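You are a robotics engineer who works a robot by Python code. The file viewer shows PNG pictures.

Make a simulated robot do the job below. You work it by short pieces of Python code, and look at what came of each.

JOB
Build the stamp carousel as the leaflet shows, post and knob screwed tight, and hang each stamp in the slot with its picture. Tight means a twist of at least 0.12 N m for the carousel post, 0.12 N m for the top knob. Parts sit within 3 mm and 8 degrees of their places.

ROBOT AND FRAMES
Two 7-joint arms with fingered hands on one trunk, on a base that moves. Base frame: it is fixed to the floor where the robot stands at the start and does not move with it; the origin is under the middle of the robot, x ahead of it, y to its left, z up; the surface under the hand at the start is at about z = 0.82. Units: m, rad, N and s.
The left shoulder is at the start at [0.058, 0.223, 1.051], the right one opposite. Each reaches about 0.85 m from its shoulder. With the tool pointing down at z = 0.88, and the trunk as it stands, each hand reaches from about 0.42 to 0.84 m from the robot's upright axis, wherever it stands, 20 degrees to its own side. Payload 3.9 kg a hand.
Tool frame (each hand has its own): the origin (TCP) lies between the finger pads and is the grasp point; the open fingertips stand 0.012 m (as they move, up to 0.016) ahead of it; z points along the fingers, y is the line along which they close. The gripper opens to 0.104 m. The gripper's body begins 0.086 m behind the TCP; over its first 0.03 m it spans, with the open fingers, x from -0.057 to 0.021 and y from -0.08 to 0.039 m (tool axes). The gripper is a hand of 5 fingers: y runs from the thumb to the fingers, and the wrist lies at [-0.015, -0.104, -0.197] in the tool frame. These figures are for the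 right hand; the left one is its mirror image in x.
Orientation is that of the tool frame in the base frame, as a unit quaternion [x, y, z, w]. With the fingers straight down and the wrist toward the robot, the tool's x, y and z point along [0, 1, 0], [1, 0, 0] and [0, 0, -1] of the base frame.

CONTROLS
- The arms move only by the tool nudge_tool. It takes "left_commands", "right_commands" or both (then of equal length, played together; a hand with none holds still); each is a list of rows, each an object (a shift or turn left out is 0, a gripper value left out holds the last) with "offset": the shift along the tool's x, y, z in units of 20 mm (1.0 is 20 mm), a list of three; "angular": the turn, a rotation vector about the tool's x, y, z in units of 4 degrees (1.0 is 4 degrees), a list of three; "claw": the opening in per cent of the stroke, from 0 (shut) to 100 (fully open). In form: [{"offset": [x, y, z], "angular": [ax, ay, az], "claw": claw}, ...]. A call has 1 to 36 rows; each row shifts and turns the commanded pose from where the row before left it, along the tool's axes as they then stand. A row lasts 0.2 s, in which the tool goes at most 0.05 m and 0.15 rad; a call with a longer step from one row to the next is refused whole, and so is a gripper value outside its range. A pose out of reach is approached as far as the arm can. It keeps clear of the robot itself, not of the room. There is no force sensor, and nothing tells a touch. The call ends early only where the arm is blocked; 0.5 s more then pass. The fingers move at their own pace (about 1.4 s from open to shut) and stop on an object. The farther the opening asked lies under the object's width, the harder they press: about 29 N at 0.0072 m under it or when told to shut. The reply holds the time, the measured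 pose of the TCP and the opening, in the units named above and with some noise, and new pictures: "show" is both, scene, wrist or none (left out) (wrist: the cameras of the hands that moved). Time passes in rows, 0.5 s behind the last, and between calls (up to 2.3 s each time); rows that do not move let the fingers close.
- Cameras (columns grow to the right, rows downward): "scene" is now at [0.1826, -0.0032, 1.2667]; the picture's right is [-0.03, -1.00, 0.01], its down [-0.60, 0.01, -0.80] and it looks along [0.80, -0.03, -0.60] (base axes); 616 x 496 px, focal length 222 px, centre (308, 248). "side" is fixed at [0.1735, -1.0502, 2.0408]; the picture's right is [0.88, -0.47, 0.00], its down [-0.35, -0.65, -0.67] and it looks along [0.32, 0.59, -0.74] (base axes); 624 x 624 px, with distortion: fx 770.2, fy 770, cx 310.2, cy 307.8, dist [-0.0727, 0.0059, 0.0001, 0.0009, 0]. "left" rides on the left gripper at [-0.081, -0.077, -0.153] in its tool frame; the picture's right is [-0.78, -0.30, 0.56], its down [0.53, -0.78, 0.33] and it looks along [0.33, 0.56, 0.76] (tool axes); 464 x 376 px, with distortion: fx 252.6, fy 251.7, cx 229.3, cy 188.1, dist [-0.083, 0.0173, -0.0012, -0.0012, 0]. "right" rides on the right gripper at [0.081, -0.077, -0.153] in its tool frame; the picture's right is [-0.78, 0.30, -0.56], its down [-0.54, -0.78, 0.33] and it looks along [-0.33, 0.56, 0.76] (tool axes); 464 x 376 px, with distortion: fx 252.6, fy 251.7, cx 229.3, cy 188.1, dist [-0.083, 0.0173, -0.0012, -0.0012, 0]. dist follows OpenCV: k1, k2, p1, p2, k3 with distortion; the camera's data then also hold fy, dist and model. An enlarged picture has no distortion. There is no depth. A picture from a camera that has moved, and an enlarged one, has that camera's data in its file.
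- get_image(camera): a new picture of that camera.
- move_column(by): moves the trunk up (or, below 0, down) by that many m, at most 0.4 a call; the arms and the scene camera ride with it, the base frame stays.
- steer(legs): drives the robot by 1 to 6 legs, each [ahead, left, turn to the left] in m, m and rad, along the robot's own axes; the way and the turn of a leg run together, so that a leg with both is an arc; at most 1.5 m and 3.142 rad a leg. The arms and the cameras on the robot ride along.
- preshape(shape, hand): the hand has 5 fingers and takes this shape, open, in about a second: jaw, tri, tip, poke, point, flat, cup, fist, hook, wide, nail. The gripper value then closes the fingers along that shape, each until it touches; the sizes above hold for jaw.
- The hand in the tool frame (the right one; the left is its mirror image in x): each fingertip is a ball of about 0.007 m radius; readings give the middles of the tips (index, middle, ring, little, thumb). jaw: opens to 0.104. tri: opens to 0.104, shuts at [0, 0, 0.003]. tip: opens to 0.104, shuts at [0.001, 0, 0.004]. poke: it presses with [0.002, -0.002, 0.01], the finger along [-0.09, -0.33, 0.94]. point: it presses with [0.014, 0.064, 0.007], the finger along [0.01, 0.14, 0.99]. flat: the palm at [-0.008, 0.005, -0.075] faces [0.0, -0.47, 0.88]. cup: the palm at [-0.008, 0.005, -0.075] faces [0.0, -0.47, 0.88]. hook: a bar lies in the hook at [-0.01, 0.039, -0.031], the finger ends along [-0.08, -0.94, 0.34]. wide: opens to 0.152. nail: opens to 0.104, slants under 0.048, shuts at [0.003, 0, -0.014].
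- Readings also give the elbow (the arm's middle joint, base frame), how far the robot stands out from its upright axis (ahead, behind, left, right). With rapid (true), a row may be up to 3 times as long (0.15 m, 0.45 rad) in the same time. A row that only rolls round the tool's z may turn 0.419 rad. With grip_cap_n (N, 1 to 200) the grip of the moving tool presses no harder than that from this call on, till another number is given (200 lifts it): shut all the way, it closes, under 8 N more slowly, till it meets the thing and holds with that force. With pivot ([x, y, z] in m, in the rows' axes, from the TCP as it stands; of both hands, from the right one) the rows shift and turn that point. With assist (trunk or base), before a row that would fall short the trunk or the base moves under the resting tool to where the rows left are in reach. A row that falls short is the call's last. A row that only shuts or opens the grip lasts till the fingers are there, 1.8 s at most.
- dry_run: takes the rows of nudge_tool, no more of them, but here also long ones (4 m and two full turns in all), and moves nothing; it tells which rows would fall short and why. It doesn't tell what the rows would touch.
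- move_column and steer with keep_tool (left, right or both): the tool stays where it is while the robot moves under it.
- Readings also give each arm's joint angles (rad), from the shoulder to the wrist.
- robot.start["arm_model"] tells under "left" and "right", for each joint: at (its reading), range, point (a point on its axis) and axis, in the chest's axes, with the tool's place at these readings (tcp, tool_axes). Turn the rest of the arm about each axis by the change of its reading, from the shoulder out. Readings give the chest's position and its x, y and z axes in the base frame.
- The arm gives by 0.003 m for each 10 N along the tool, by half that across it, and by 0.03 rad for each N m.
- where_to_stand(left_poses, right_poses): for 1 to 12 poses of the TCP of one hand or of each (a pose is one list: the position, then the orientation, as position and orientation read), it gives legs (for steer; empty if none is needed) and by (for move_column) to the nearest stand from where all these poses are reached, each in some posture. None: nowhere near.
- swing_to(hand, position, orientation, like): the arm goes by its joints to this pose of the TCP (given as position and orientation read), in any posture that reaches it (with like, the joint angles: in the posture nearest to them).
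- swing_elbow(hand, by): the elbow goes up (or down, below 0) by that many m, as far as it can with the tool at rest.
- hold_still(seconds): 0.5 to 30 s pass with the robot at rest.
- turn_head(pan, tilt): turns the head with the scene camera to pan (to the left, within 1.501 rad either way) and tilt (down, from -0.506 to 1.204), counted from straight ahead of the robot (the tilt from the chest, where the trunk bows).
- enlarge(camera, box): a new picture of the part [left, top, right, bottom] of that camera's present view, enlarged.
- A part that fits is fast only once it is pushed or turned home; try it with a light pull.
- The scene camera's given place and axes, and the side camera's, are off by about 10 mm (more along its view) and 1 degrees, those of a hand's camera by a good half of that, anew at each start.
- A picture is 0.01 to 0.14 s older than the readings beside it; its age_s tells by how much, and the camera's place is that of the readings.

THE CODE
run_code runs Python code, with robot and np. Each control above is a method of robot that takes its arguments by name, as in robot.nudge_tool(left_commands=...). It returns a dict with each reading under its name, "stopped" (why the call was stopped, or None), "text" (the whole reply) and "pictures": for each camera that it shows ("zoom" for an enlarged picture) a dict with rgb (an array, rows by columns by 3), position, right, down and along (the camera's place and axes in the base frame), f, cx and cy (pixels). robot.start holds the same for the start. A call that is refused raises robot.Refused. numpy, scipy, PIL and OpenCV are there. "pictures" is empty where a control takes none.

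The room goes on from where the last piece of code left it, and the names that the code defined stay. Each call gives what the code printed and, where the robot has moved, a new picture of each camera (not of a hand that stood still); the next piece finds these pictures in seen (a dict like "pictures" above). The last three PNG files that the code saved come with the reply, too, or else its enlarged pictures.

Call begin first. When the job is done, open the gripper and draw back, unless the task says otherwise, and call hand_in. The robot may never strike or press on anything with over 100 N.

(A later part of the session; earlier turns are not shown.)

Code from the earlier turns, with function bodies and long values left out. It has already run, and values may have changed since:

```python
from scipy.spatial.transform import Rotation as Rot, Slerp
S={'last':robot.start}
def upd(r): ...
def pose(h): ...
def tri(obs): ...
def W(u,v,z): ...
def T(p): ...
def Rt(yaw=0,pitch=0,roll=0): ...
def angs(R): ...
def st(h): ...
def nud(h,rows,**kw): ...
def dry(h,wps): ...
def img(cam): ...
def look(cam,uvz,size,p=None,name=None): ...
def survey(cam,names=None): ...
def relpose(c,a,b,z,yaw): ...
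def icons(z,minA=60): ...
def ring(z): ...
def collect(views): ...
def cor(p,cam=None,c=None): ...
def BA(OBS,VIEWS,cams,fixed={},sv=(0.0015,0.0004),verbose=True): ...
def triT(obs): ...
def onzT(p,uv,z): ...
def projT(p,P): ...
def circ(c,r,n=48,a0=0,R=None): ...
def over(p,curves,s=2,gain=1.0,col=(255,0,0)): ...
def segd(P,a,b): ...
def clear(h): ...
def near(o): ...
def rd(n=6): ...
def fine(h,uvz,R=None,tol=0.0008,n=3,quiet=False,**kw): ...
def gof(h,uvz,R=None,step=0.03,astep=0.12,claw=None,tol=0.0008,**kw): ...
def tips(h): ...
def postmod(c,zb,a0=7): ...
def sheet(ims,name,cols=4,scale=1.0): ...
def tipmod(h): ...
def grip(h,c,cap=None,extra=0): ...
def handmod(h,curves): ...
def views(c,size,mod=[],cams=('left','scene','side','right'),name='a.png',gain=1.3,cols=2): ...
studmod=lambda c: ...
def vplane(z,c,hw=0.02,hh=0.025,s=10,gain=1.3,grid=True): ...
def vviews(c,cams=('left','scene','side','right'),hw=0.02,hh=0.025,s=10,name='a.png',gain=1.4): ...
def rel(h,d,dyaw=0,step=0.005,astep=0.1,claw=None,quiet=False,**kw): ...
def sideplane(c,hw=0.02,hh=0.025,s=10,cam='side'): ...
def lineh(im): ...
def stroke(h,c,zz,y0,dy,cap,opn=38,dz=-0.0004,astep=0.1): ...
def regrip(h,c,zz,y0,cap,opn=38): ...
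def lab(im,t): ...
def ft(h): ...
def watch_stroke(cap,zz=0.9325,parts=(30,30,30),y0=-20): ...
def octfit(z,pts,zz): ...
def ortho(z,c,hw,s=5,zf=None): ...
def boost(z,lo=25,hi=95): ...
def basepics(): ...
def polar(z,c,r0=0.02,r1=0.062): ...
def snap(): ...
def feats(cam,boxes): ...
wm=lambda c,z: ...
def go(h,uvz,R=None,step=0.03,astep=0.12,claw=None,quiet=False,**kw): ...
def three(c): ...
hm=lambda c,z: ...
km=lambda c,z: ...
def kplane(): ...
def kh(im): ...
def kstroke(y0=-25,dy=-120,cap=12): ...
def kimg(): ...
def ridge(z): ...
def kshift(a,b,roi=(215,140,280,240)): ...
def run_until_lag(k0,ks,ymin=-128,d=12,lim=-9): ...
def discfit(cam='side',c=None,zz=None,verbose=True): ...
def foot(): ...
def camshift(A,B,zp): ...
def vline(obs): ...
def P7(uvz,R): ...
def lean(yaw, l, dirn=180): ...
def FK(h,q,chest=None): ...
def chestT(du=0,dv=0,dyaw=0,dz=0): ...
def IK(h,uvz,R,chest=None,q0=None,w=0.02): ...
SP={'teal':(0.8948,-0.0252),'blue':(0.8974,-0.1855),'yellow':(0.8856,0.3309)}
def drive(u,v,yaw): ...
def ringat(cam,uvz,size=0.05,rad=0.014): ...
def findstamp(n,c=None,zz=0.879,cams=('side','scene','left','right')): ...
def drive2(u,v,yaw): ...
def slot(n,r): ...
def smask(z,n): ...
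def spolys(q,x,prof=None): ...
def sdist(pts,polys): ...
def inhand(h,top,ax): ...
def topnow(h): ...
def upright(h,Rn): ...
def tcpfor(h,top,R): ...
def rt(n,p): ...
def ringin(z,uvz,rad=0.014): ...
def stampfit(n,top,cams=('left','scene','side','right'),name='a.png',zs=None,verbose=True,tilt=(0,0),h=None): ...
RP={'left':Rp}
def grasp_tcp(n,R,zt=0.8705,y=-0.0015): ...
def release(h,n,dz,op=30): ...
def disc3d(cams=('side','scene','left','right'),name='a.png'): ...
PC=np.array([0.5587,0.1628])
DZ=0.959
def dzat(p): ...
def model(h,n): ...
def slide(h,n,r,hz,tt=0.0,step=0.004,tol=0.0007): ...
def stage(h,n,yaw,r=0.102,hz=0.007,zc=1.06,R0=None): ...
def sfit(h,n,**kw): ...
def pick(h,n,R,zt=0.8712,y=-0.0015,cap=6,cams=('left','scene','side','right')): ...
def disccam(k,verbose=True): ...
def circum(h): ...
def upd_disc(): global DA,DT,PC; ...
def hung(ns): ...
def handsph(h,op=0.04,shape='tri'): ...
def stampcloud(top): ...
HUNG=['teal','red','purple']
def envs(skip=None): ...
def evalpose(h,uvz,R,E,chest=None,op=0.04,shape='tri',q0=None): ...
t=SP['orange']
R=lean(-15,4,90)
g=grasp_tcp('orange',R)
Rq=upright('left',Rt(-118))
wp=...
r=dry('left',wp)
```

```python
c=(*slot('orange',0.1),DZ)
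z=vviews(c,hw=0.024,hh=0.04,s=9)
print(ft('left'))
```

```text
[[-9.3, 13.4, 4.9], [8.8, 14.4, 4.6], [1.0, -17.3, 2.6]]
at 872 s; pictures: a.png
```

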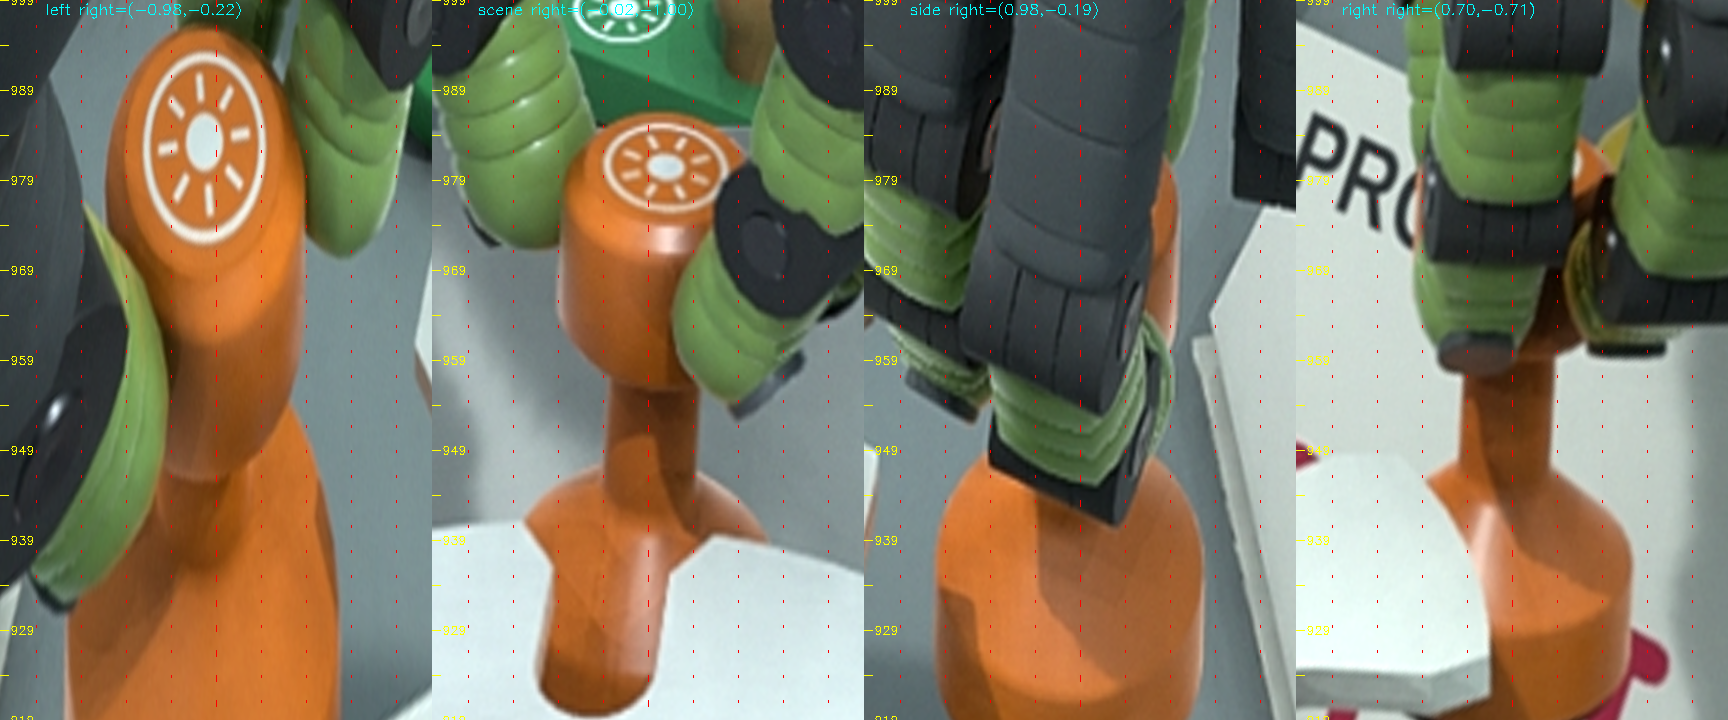

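```python
def axof(tu,tv): return Rot.from_rotvec(np.radians([-tv,tu,0])).apply([0,0,1])
inhand('left',(0.6586,0.1452,0.9808),axof(0.3,-3)); RP['left']=upright('left',Rt(-118))
slide('left','orange',0.09,0.007,tt=0,step=0.004)
slide('left','orange',0.075,0.007,tt=0,step=0.003)
z=vviews((*slot('orange',0.075),DZ),hw=0.024,hh=0.035,s=9)
disccam('side');disccam('left');print(circum('left'))
```

```text
in hand [-0.8 -0.3 -4.8] [-0.055  0.06  -0.997]
left t=874.7 uvz=[0.6472 0.1476 0.9771] ypr=[-117.9    3.4   -3. ] w=0.0130 q=[1.859, 0.155, -1.358, 0.862, 2.211, -1.66, -1.21] elb=[0.485 0.413 1.092] stop=None
 model r,t [89.3 -0.5] hz 6.7
left t=878.2 uvz=[0.6328 0.1519 0.9769] ypr=[-117.8    3.3   -3. ] w=0.0134 q=[1.848, 0.208, -1.346, 0.977, 2.208, -1.632, -1.155] elb=[0.486 0.433 1.09 ] stop=None
 model r,t [74.4  1.7] hz 6.6
side disc [0.5589 0.1619] ang -8.48 n 7 / 7
left disc [0.56   0.1628] ang -8.48 n 4 / 4
(array([0.6326, 0.1531]), np.float64(0.01705597085632126))
at 878 s; pictures: scene, left, side, a.png
```

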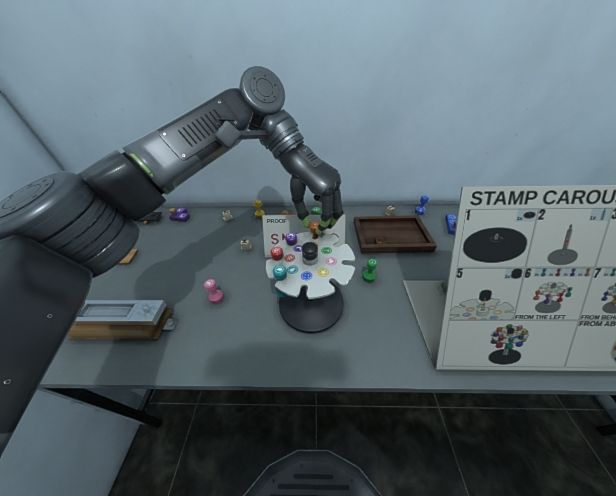

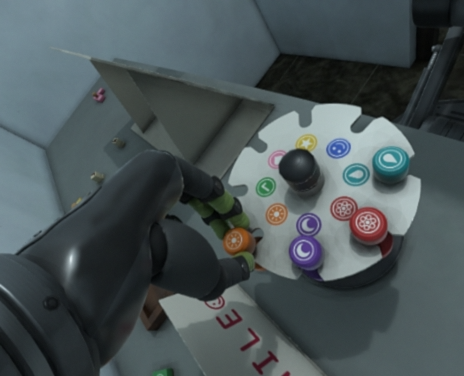

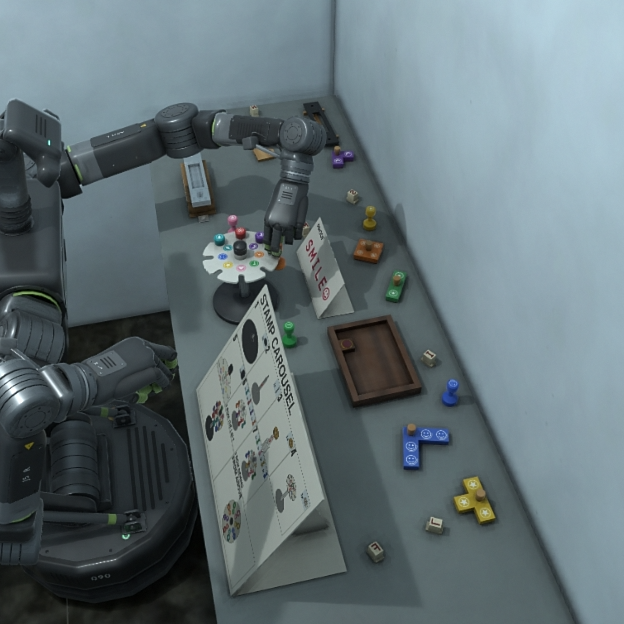

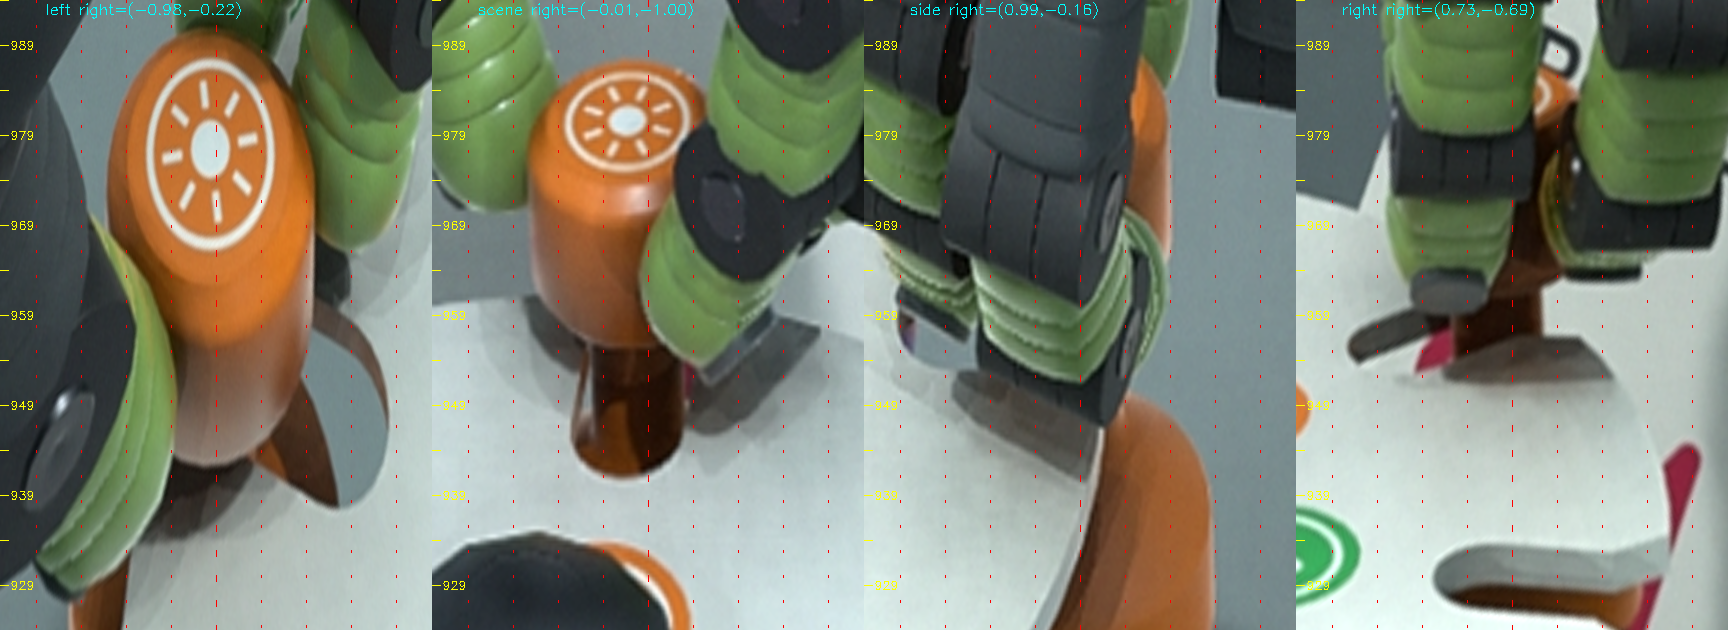

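```python
slide('left','orange',0.0598,0.007,tt=-0.0005,step=0.003)
z=vviews((*slot('orange',0.06),DZ),hw=0.024,hh=0.035,s=9)
disccam('side');disccam('left');print(circum('left'),tips('left')[[0,1,4]])
```

```text
left t=881.8 uvz=[0.6163 0.153  0.978 ] ypr=[-117.8    3.1   -3.1] w=0.0143 q=[1.836, 0.251, -1.353, 1.084, 2.215, -1.592, -1.105] elb=[0.484 0.447 1.092] stop=None
 model r,t [57.9  0.4] hz 7.7
side disc [0.5588 0.1625] ang -10.82 n 4 / 5
left disc [0.5607 0.1627] ang -10.04 n 5 / 5
(array([0.617 , 0.1542]), np.float64(0.016555537223251912)) [[0.6021 0.147  0.975 ]
 [0.6164 0.1377 0.9743]
 [0.6248 0.1688 0.9745]]
at 882 s; pictures: scene, left, side, a.png
```

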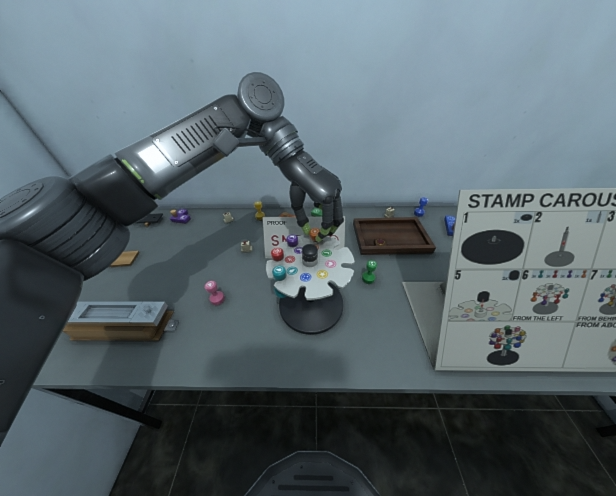

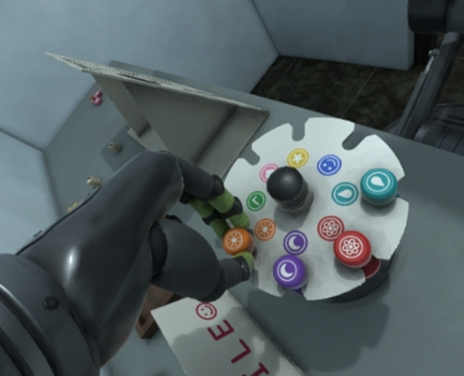

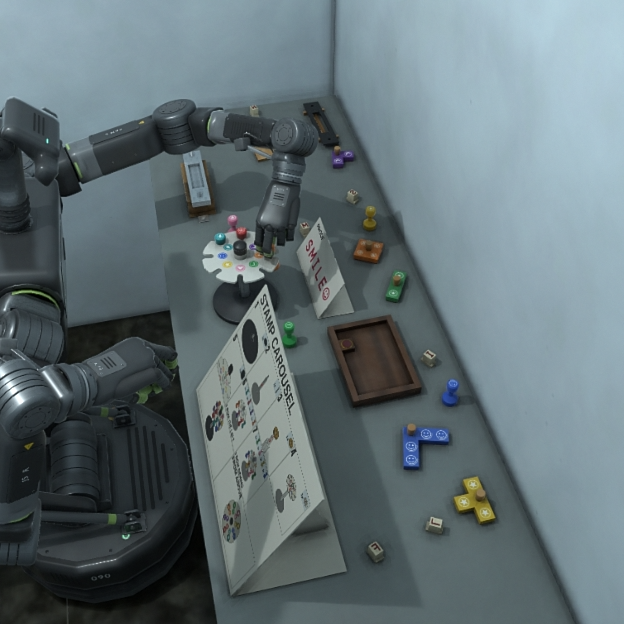

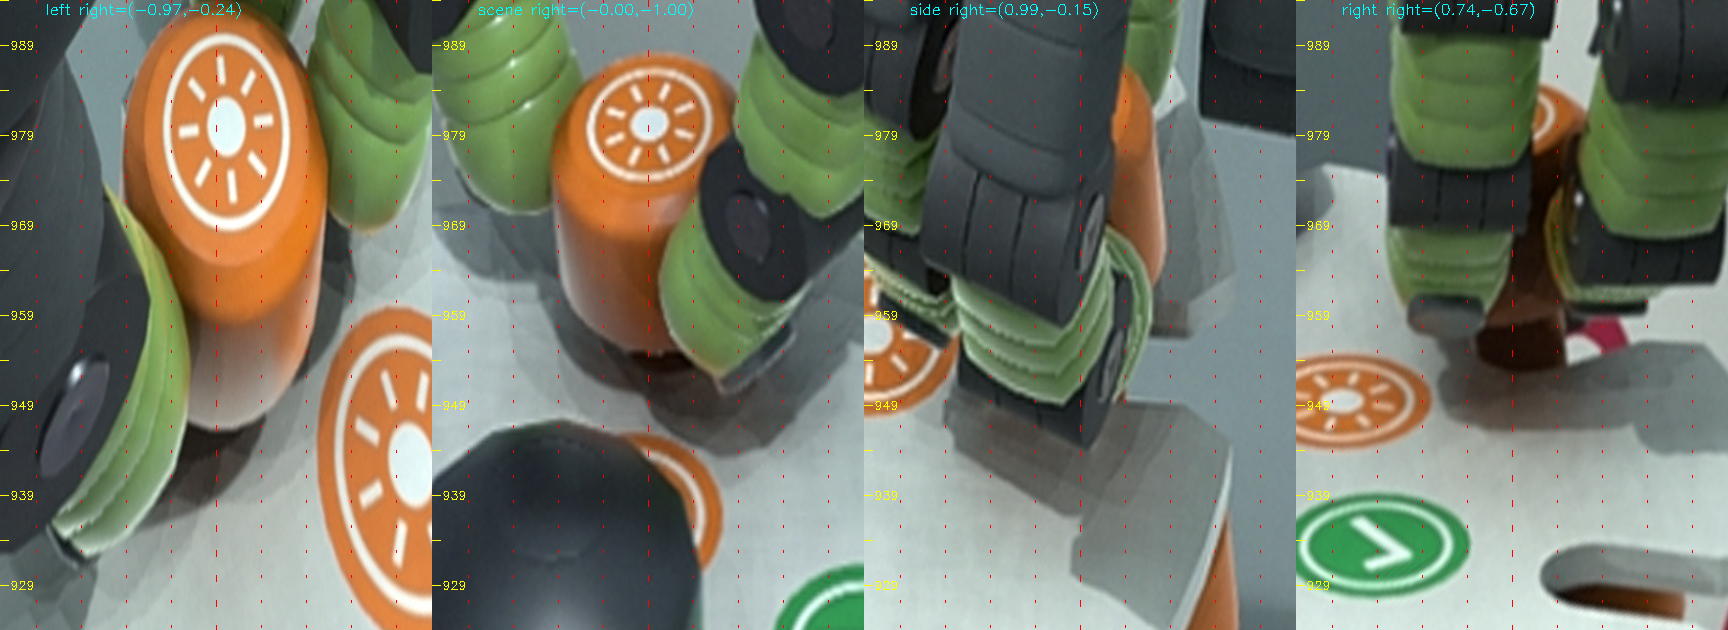

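```python
release('left','orange',0.005)
go('left',(0.62,0.30,1.09),Rt(-85),quiet=True)
go('left',(0.63,0.45,1.08),Rt(-60))
HUNG.append('orange')
upd_disc(); hung(HUNG)
zs=views((*PC,0.95),0.17)
```

```text
tips z [0.9701 0.9694 0.9686]
[[-9.0, 24.0, 4.0], [8.3, 22.9, 4.2], [-1.0, -23.4, 2.6]]
left t=888.4 uvz=[0.6175 0.1513 1.0523] ypr=[-117.8    3.2   -3.3] w=0.0303 q=[1.967, 0.178, -1.312, 0.916, 2.271, -1.724, -1.084] elb=[0.479 0.425 1.131] stop=None
left t=892.8 uvz=[0.6333 0.4486 1.078 ] ypr=[-59.6  -0.    0. ] w=0.0303 q=[2.054, 0.974, -1.351, 1.381, 2.016, -1.527, -0.506] elb=[0.345 0.644 1.126] stop=None
disc3d c [0.5599 0.1626 0.9581] ang -10.96 tilt [1.09 1.91] inl 20 / 21 {'left': [-0.2, -2.0], 'right': [-2.0, -0.3], 'scene': [-0.2, -0.3], 'side': [1.0, 0.1]}
side disc [0.5589 0.1621] ang -10.89 n 7 / 7
scene disc [0.5587 0.1624] ang -10.85 n 5 / 5
teal side r60.9 t-0.9 | scene r59.8 t-1.1
red side r60.6 t-0.8 | scene r60.0 t-1.8 | left r58.5 t-1.2
purple side r60.2 t1.3 | scene r60.5 t-0.1 | left r58.9 t-0.4
orange side r59.5 t0.9 | scene r60.6 t0.1 | left r59.8 t-1.1
at 893 s; pictures: scene, left, side, a.png
```

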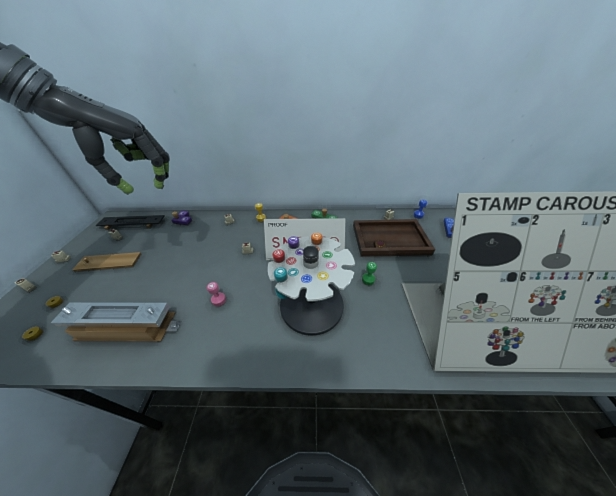

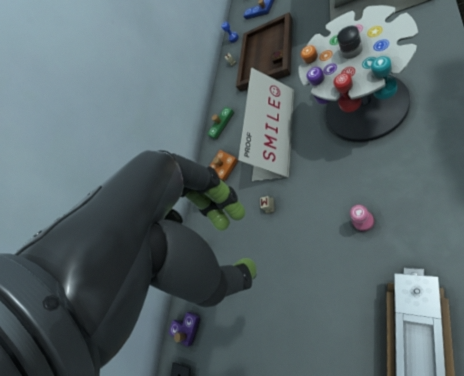

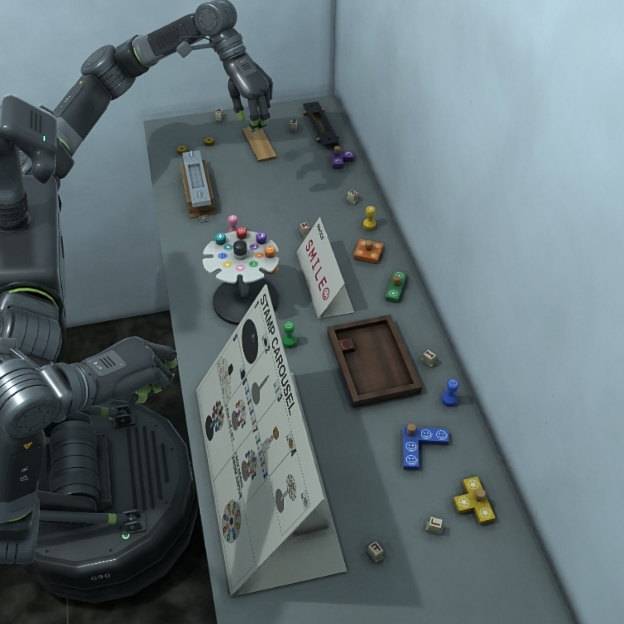

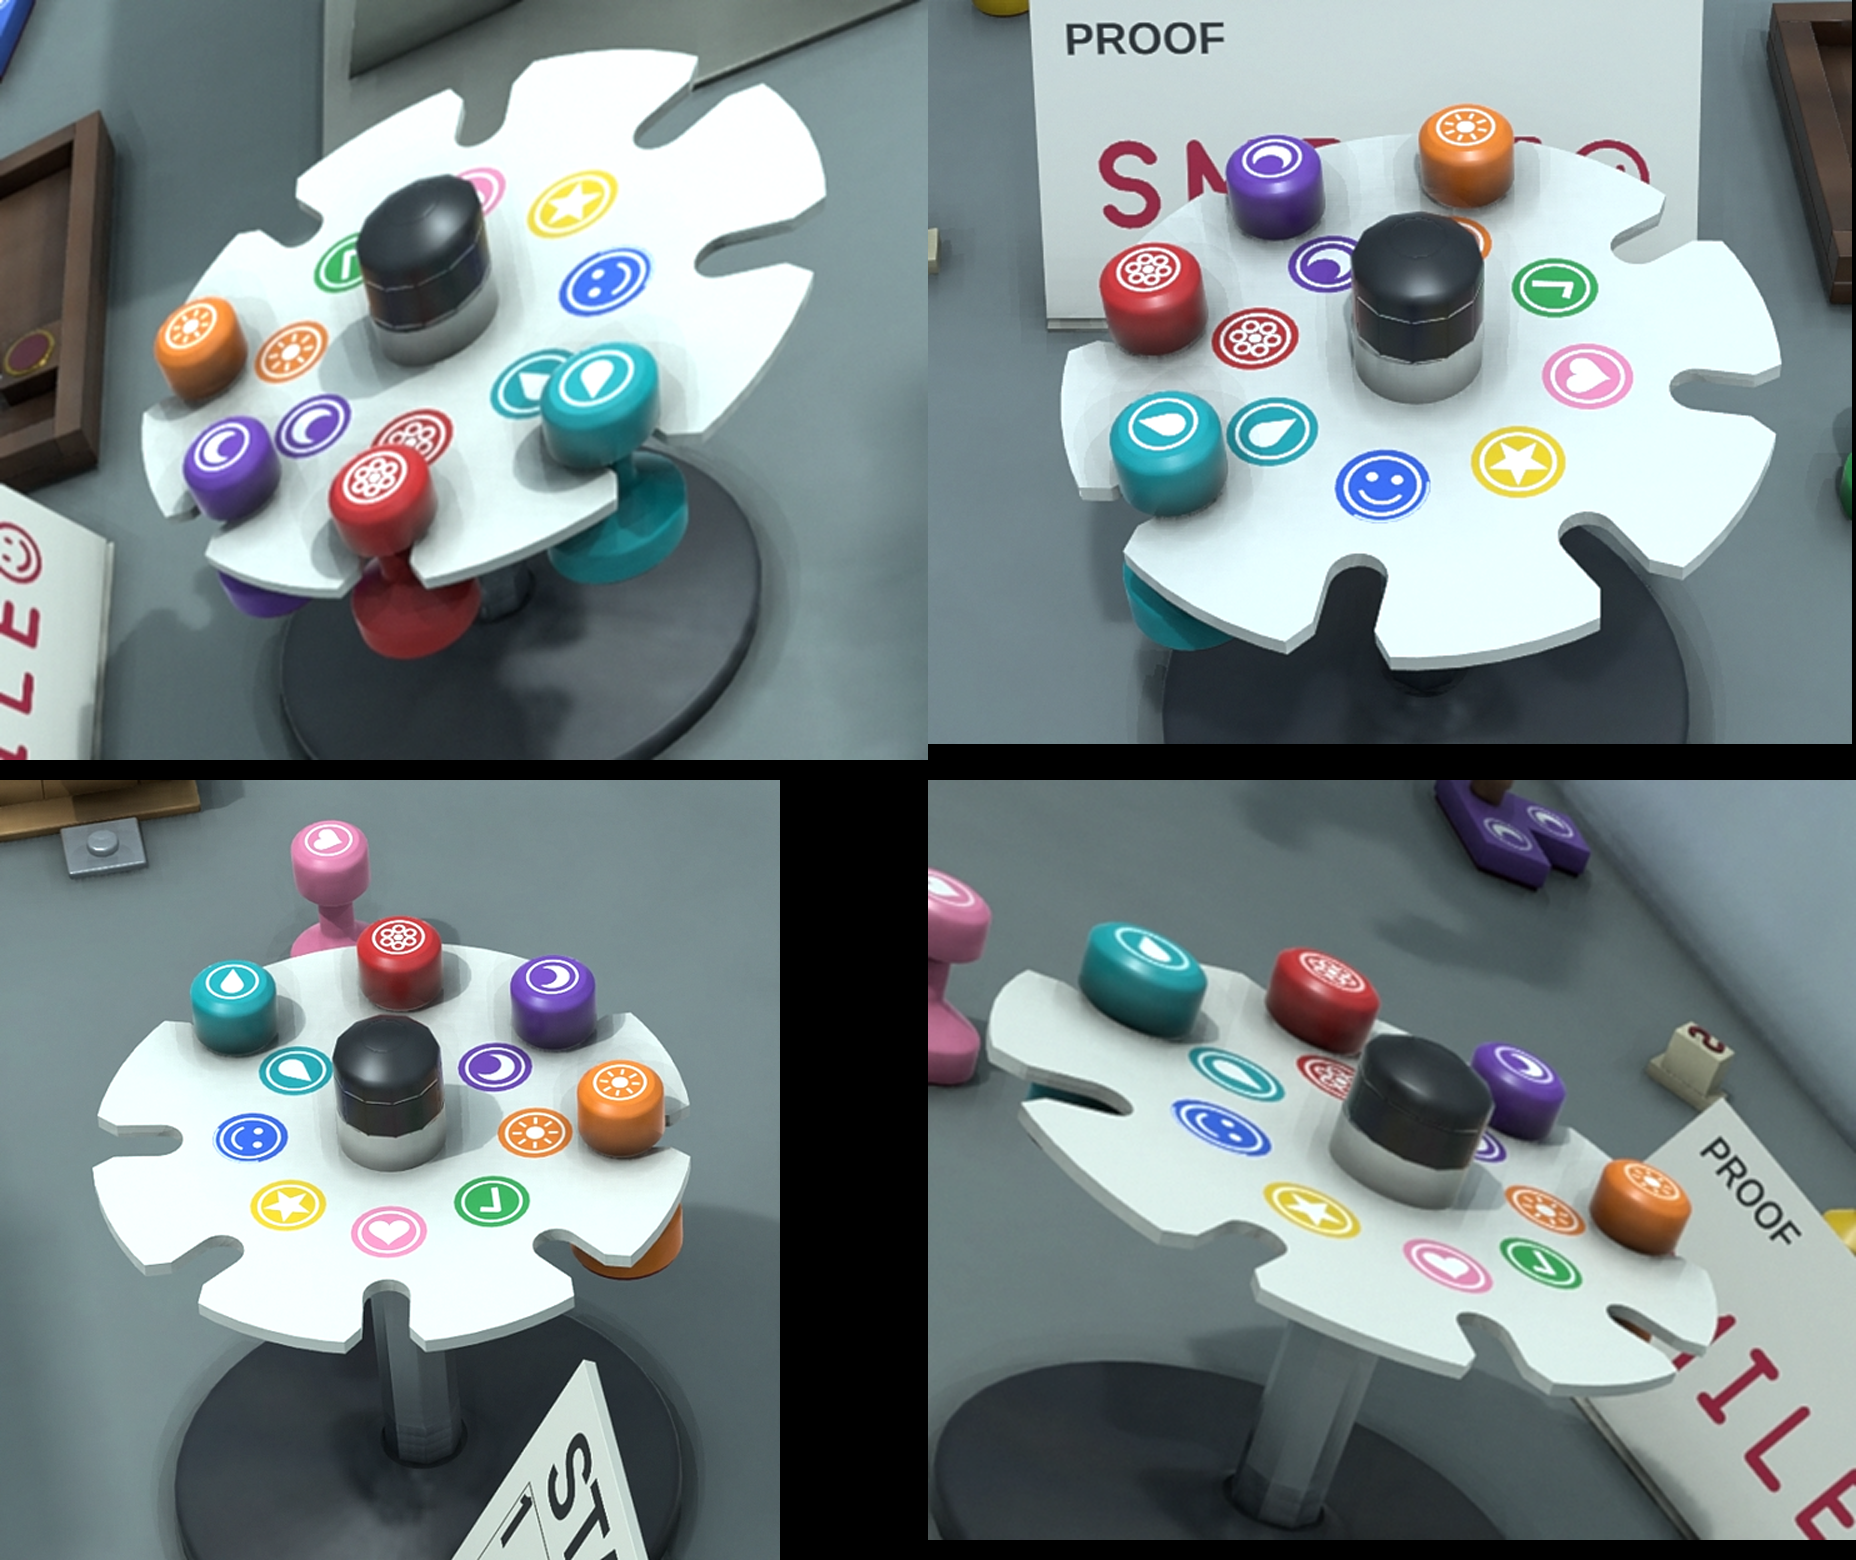

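```python
def nowclear(h,E,op=0.04,shape='tri'):
    p,R=pose(h); sp=handsph(h,op,shape); P=T(p+R.apply(sp[:,:3])); r=sp[:,3]
    w=T(p+R.apply([0.015 if h=='left' else -0.015,-0.104,-0.197])); e=T(S['last'][h+'_elbow']); sh=FK(h,S['last'][h+'_joint angles'])[2][1]
    A=np.vstack([np.linspace(w,e,12),np.linspace(e,sh,8)]); ra=np.r_[np.linspace(0.05,0.06,12),[0.06]*8]
    s='hand: '+' '.join('%s %.0f'%(k,1000*(t.query(P)[0]-r).min()) for k,t in E.items())+' wall %.0f'%(1000*(0.952-P[:,0]-r).min())
    s+=' | arm: '+' '.join('%s %.0f'%(k,1000*(t.query(A)[0]-ra).min()) for k,t in E.items())
    print(s)
print(S['last']['trunk travel left (down, up)'],T(S['last']['chest position']))
E=envs('green'); t=SP['green']
for du,dv in [(0,0),(0,0.06),(-0.05,0.05),(0,0.1)]:
    for y in (-10,-18): print(du,dv,y,evalpose('right',(*t,0.875),Rt(y),E,chestT(du,dv)))
```

```text
[-0.177, 0.215] [0.1233 0.1597 1.0636]
0 0 -10 ik 0.000 m0.47 leaf 7 car 28 st 56 sign 60
0 0 -18 ik 0.000 m0.39 leaf 10 car 24 st 46 sign 64
0 0.06 -10 ik 0.000 m0.46 leaf 15 car 28 st 56 sign 60
0 0.06 -18 ik 0.000 m0.46 leaf 17 car 24 st 46 sign 64
-0.05 0.05 -10 ik 0.000 m0.62 leaf 18 car 28 st 56 sign 60
-0.05 0.05 -18 ik 0.000 m0.52 leaf 20 car 24 st 46 sign 64
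0 0.1 -10 ik 0.000 m0.46 leaf 18 car 28 st 56 sign 60
0 0.1 -18 ik 0.000 m0.46 leaf 20 car 24 st 46 sign 64
at 893 s; pictures: none, as the robot has not moved
```

```python
drive2(0.055,0.245,0)
R=Rt(-14); g=grasp_tcp('green',R)
go('right',(0.42,0.0,1.15),Rt(5,8),claw=38); nowclear('right',E)
go('right',(0.52,0.07,1.10),R); nowclear('right',E)
go('right',(t[0],0.05,1.06),R,step=0.02); nowclear('right',E)
go('right',(t[0]+0.002,t[1]+0.008,0.98),R,step=0.015); nowclear('right',E)
go('right',g+[0,0.002,0.055],R,step=0.012); nowclear('right',E)
findstamp('green')
zs=views((t[0]-0.03,t[1]+0.0,0.99),0.3,tipmod('right'))
```

```text
drive [[-0.04976403114136529, 0.08140028184923102, 0.0]] None [0.0607 0.2396 0.    ] 0.1874353109808539
right t=897.5 uvz=[ 0.419  -0.0036  1.1481] ypr=[ 4.7  7.8 -0.2] w=0.0366 q=[2.463, 1.154, -1.285, 2.19, 1.728, -1.735, 0.993] elb=[ 0.218 -0.273  1.168] stop=None
hand: leaf 133 car 212 st 266 sign 370 wall 483 | arm: leaf 287 car 344 st 396 sign 565
right t=899.5 uvz=[0.5214 0.0749 1.0992] ypr=[-13.5  -0.1   0.1] w=0.0366 q=[2.351, 0.742, -1.473, 1.925, 1.532, -1.787, 1.368] elb=[ 0.326 -0.189  1.197] stop=None
hand: leaf 89 car 123 st 144 sign 250 wall 376 | arm: leaf 201 car 290 st 309 sign 443
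right t=901.3 uvz=[0.6269 0.0486 1.0629] ypr=[-14.    0.2   0.1] w=0.0366 q=[2.203, 0.702, -1.569, 1.655, 1.351, -1.597, 1.162] elb=[ 0.35  -0.178  1.174] stop=None
hand: leaf 59 car 100 st 116 sign 154 wall 270 | arm: leaf 126 car 239 st 261 sign 351
right t=903.3 uvz=[0.6294 0.0335 0.9784] ypr=[-14.1  -0.2  -0. ] w=0.0366 q=[2.077, 0.791, -1.639, 1.787, 1.232, -1.482, 1.244] elb=[ 0.348 -0.199  1.136] stop=None
hand: leaf 31 car 44 st 92 sign 96 wall 268 | arm: leaf 69 car 168 st 191 sign 284
right t=905.0 uvz=[0.6292 0.027  0.9297] ypr=[-14.1  -0.2  -0. ] w=0.0366 q=[1.988, 0.82, -1.667, 1.833, 1.143, -1.419, 1.292] elb=[ 0.347 -0.207  1.113] stop=None
hand: leaf 23 car 37 st 89 sign 79 wall 268 | arm: leaf 44 car 125 st 155 sign 251
green side [0.6275 0.0262 0.879 ]
green scene [0.6278 0.0261 0.879 ]
green right [0.6276 0.0275 0.879 ]
 tri (array([0.6277, 0.0266, 0.8787]), [0.0002, 0.0006, 0.0007])
at 905 s; pictures: scene, right, left, side, a.png
```

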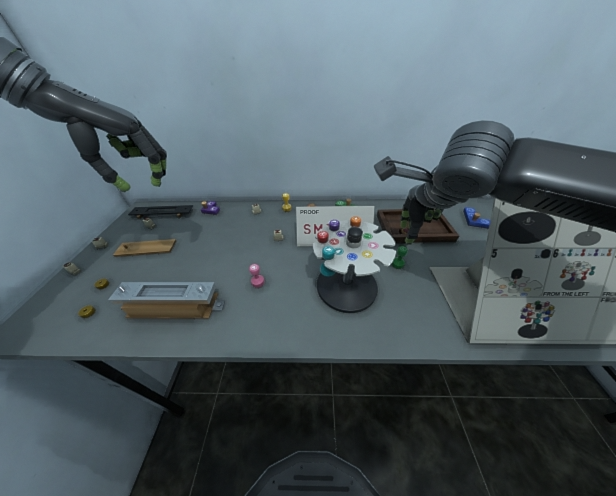

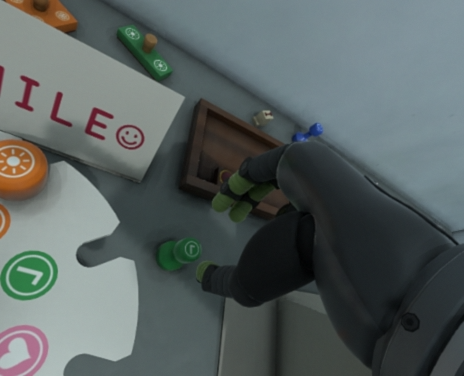

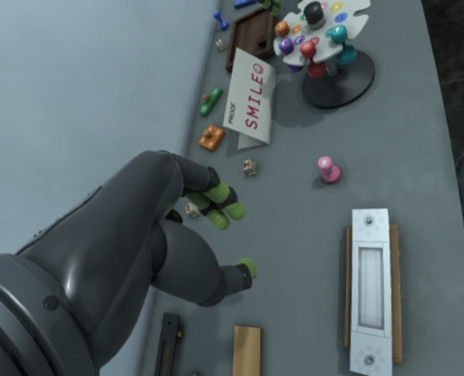

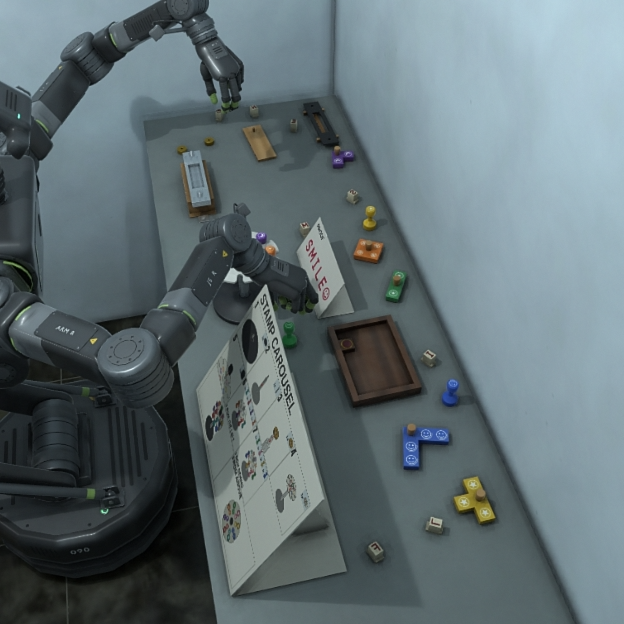

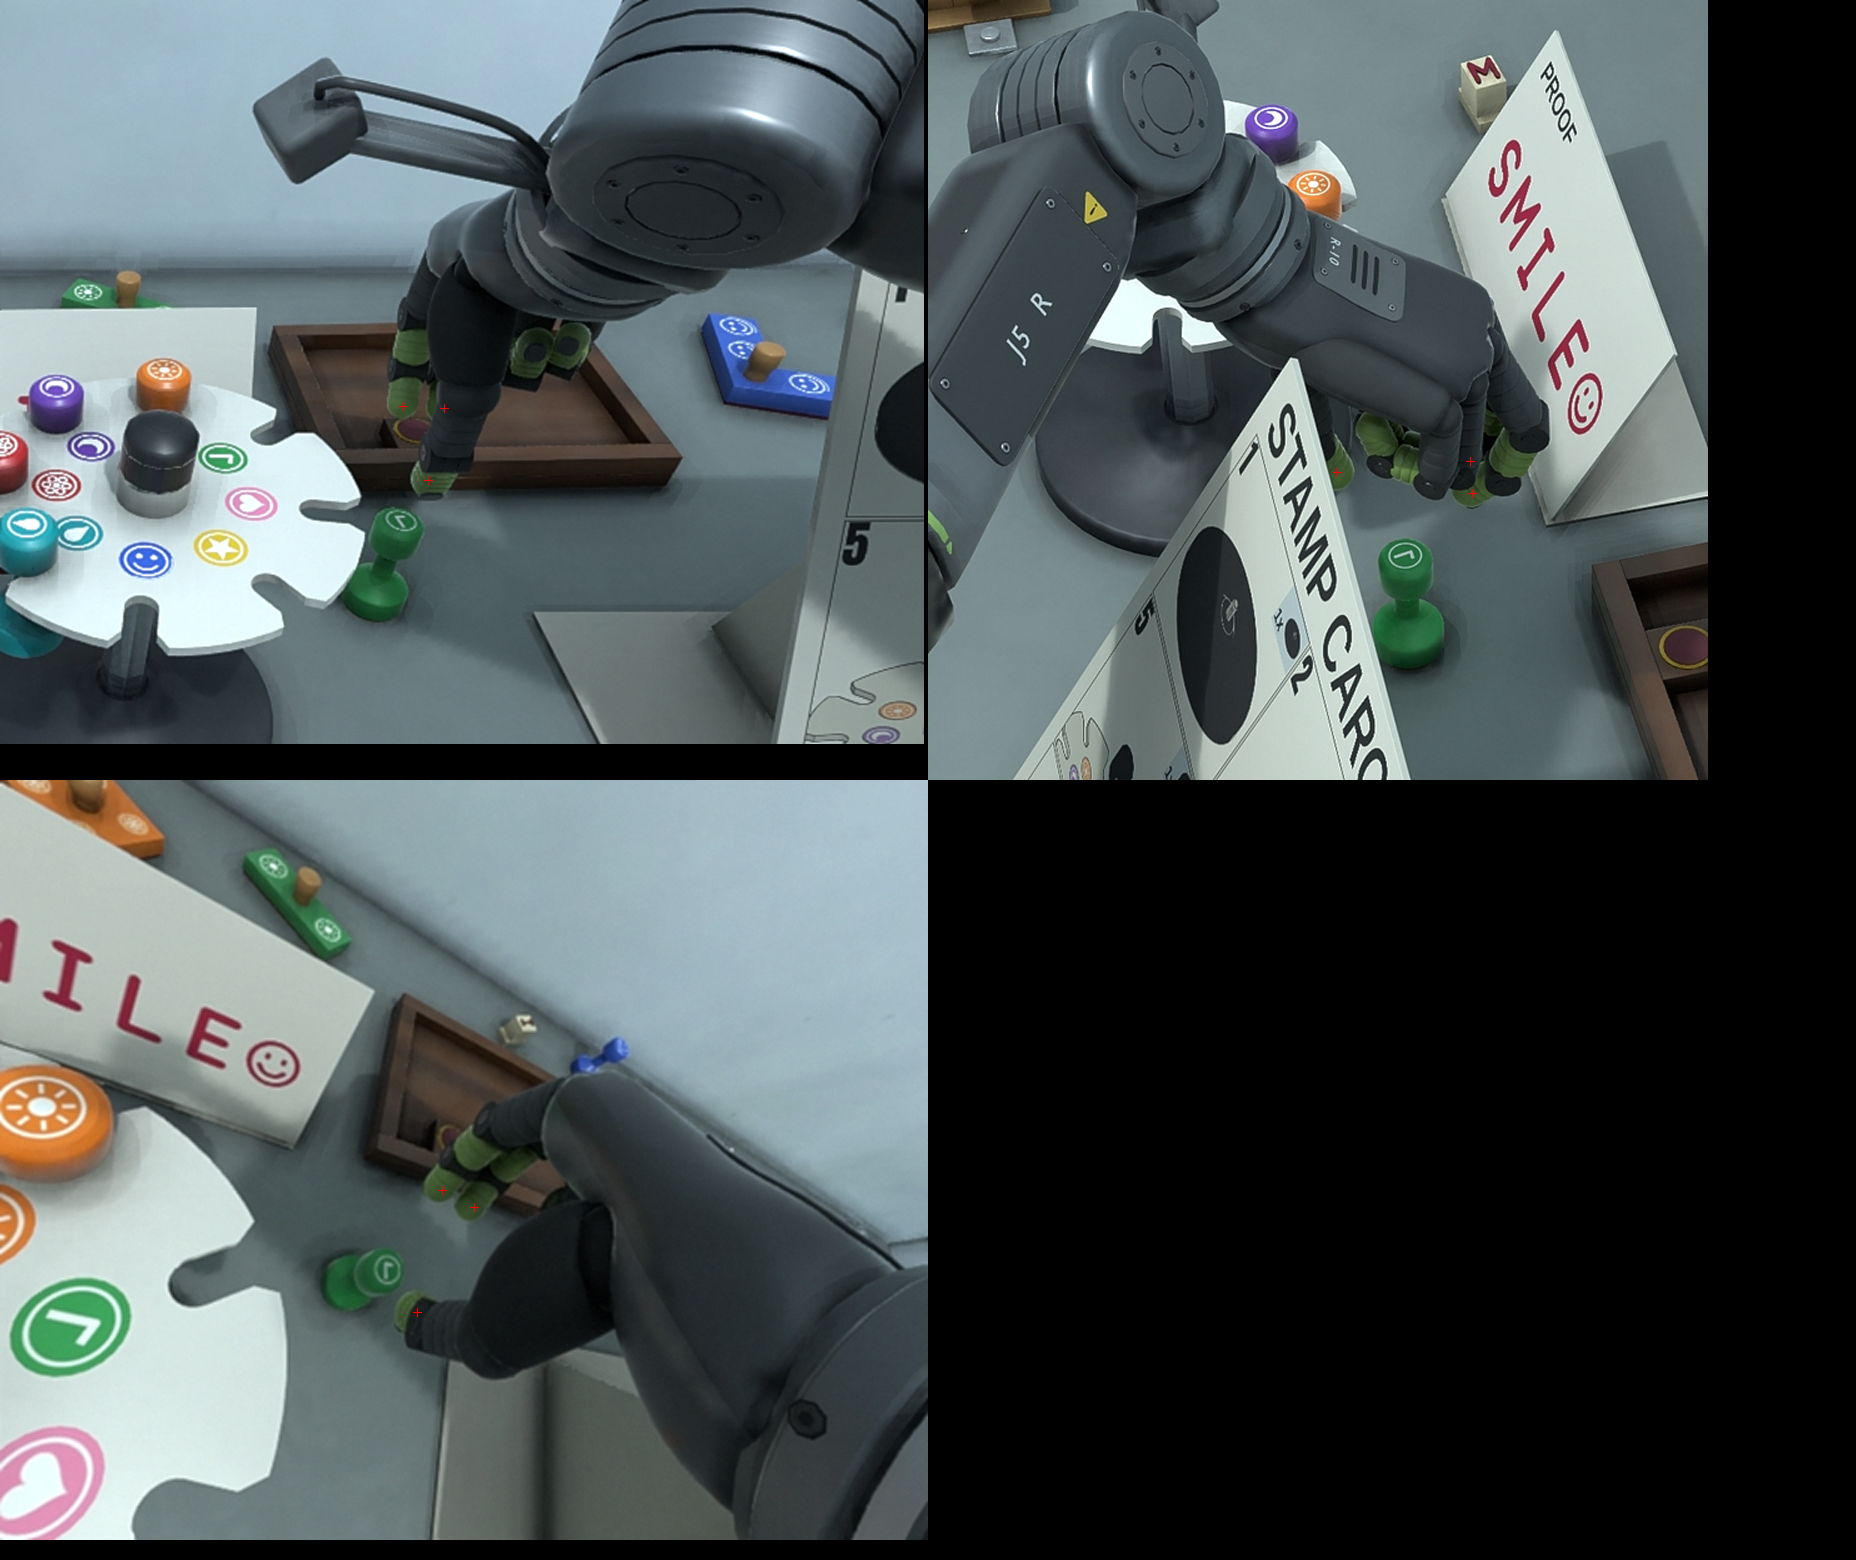

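```python
upd(robot.swing_elbow(hand='right',by=0.07)); st('right'); nowclear('right',E)
SP['green']=(0.6276,0.0271); g=grasp_tcp('green',R)
go('right',g+[0,0,0.025],R,step=0.01); nowclear('right',E)
```

```text
right t=906.3 uvz=[0.6292 0.0278 0.9306] ypr=[-14.1  -0.2  -0. ] w=0.0366 q=[2.332, 0.74, -2.122, 1.834, 1.311, -1.164, 1.388] elb=[ 0.33  -0.192  1.188] stop=None
hand: leaf 24 car 36 st 88 sign 79 wall 268 | arm: leaf 51 car 126 st 156 sign 251
right t=907.8 uvz=[0.6296 0.0265 0.8991] ypr=[-14.1  -0.2  -0. ] w=0.0366 q=[2.269, 0.745, -2.136, 1.852, 1.232, -1.134, 1.44] elb=[ 0.338 -0.194  1.17 ] stop=None
hand: leaf 21 car 28 st 70 sign 68 wall 267 | arm: leaf 38 car 96 st 134 sign 231
at 908 s; pictures: scene, right, side
```

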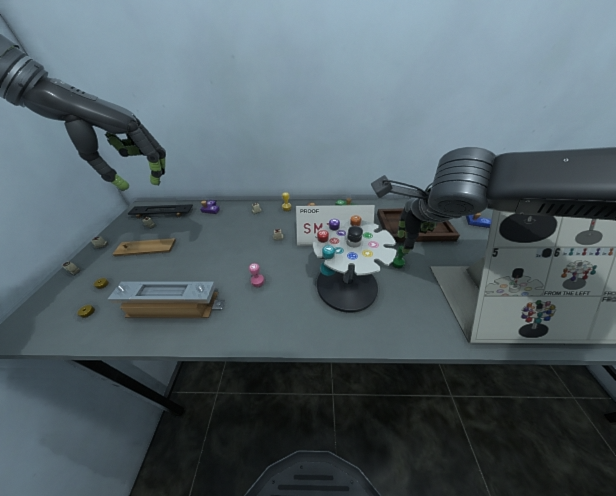

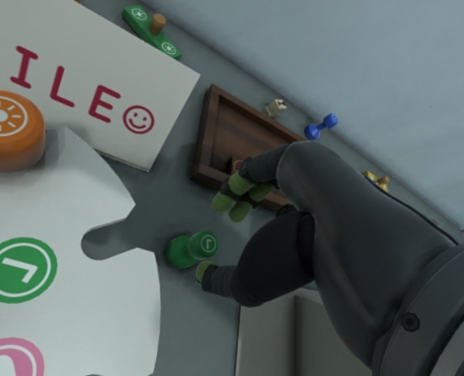

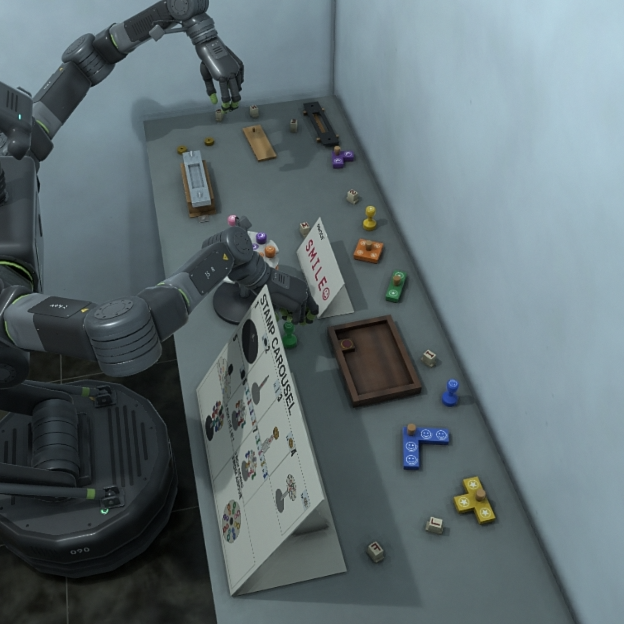

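```python
pick('right','green',R,zt=0.8712); nowclear('right',E)
```

```text
right t=908.7 uvz=[0.6299 0.027  0.8952] ypr=[-14.    0.3  -0. ] w=0.0366 q=[2.262, 0.749, -2.14, 1.864, 1.21, -1.131, 1.459] elb=[ 0.337 -0.194  1.168] stop=None
right t=910.8 uvz=[0.6297 0.0262 0.8755] ypr=[-13.9  -0.1   0.2] w=0.0366 q=[2.251, 0.744, -2.173, 1.864, 1.189, -1.093, 1.48] elb=[ 0.346 -0.189  1.165] stop=None
[[0.6565, 0.0288, 0.8716], [0.6536, 0.0112, 0.8723], [0.6029, 0.0337, 0.8728]]
grip right 0.0146 [[0.0091, 0.0139, 0.0043], [-0.0085, 0.0155, 0.0042], [0.0008, -0.0164, 0.0028]]
right t=913.7 uvz=[0.6284 0.0268 0.8858] ypr=[-13.9  -0.1   0.1] w=0.0151 q=[2.271, 0.747, -2.161, 1.862, 1.215, -1.11, 1.459] elb=[ 0.341 -0.193  1.169] stop=None
[[9.1, 13.9, 4.3], [-8.5, 15.5, 4.2], [-1.5, -16.2, 3.5]]
green top [0.6299 0.0257 0.8931] tilt [3.2 1.5] neck r,t [152.8 -19. ] head over disc -81.9  left 16/79(out 47) scene 81/192(out 0) side 97/183(out 1) right 118/187(out 0) rings ['right']
in hand [-0.7  1.7 -7.3] [ 0.04   0.045 -0.998]
hand: leaf 21 car 26 st 59 sign 64 wall 269 | arm: leaf 34 car 84 st 126 sign 225
at 914 s; pictures: scene, right, side, a.png
```

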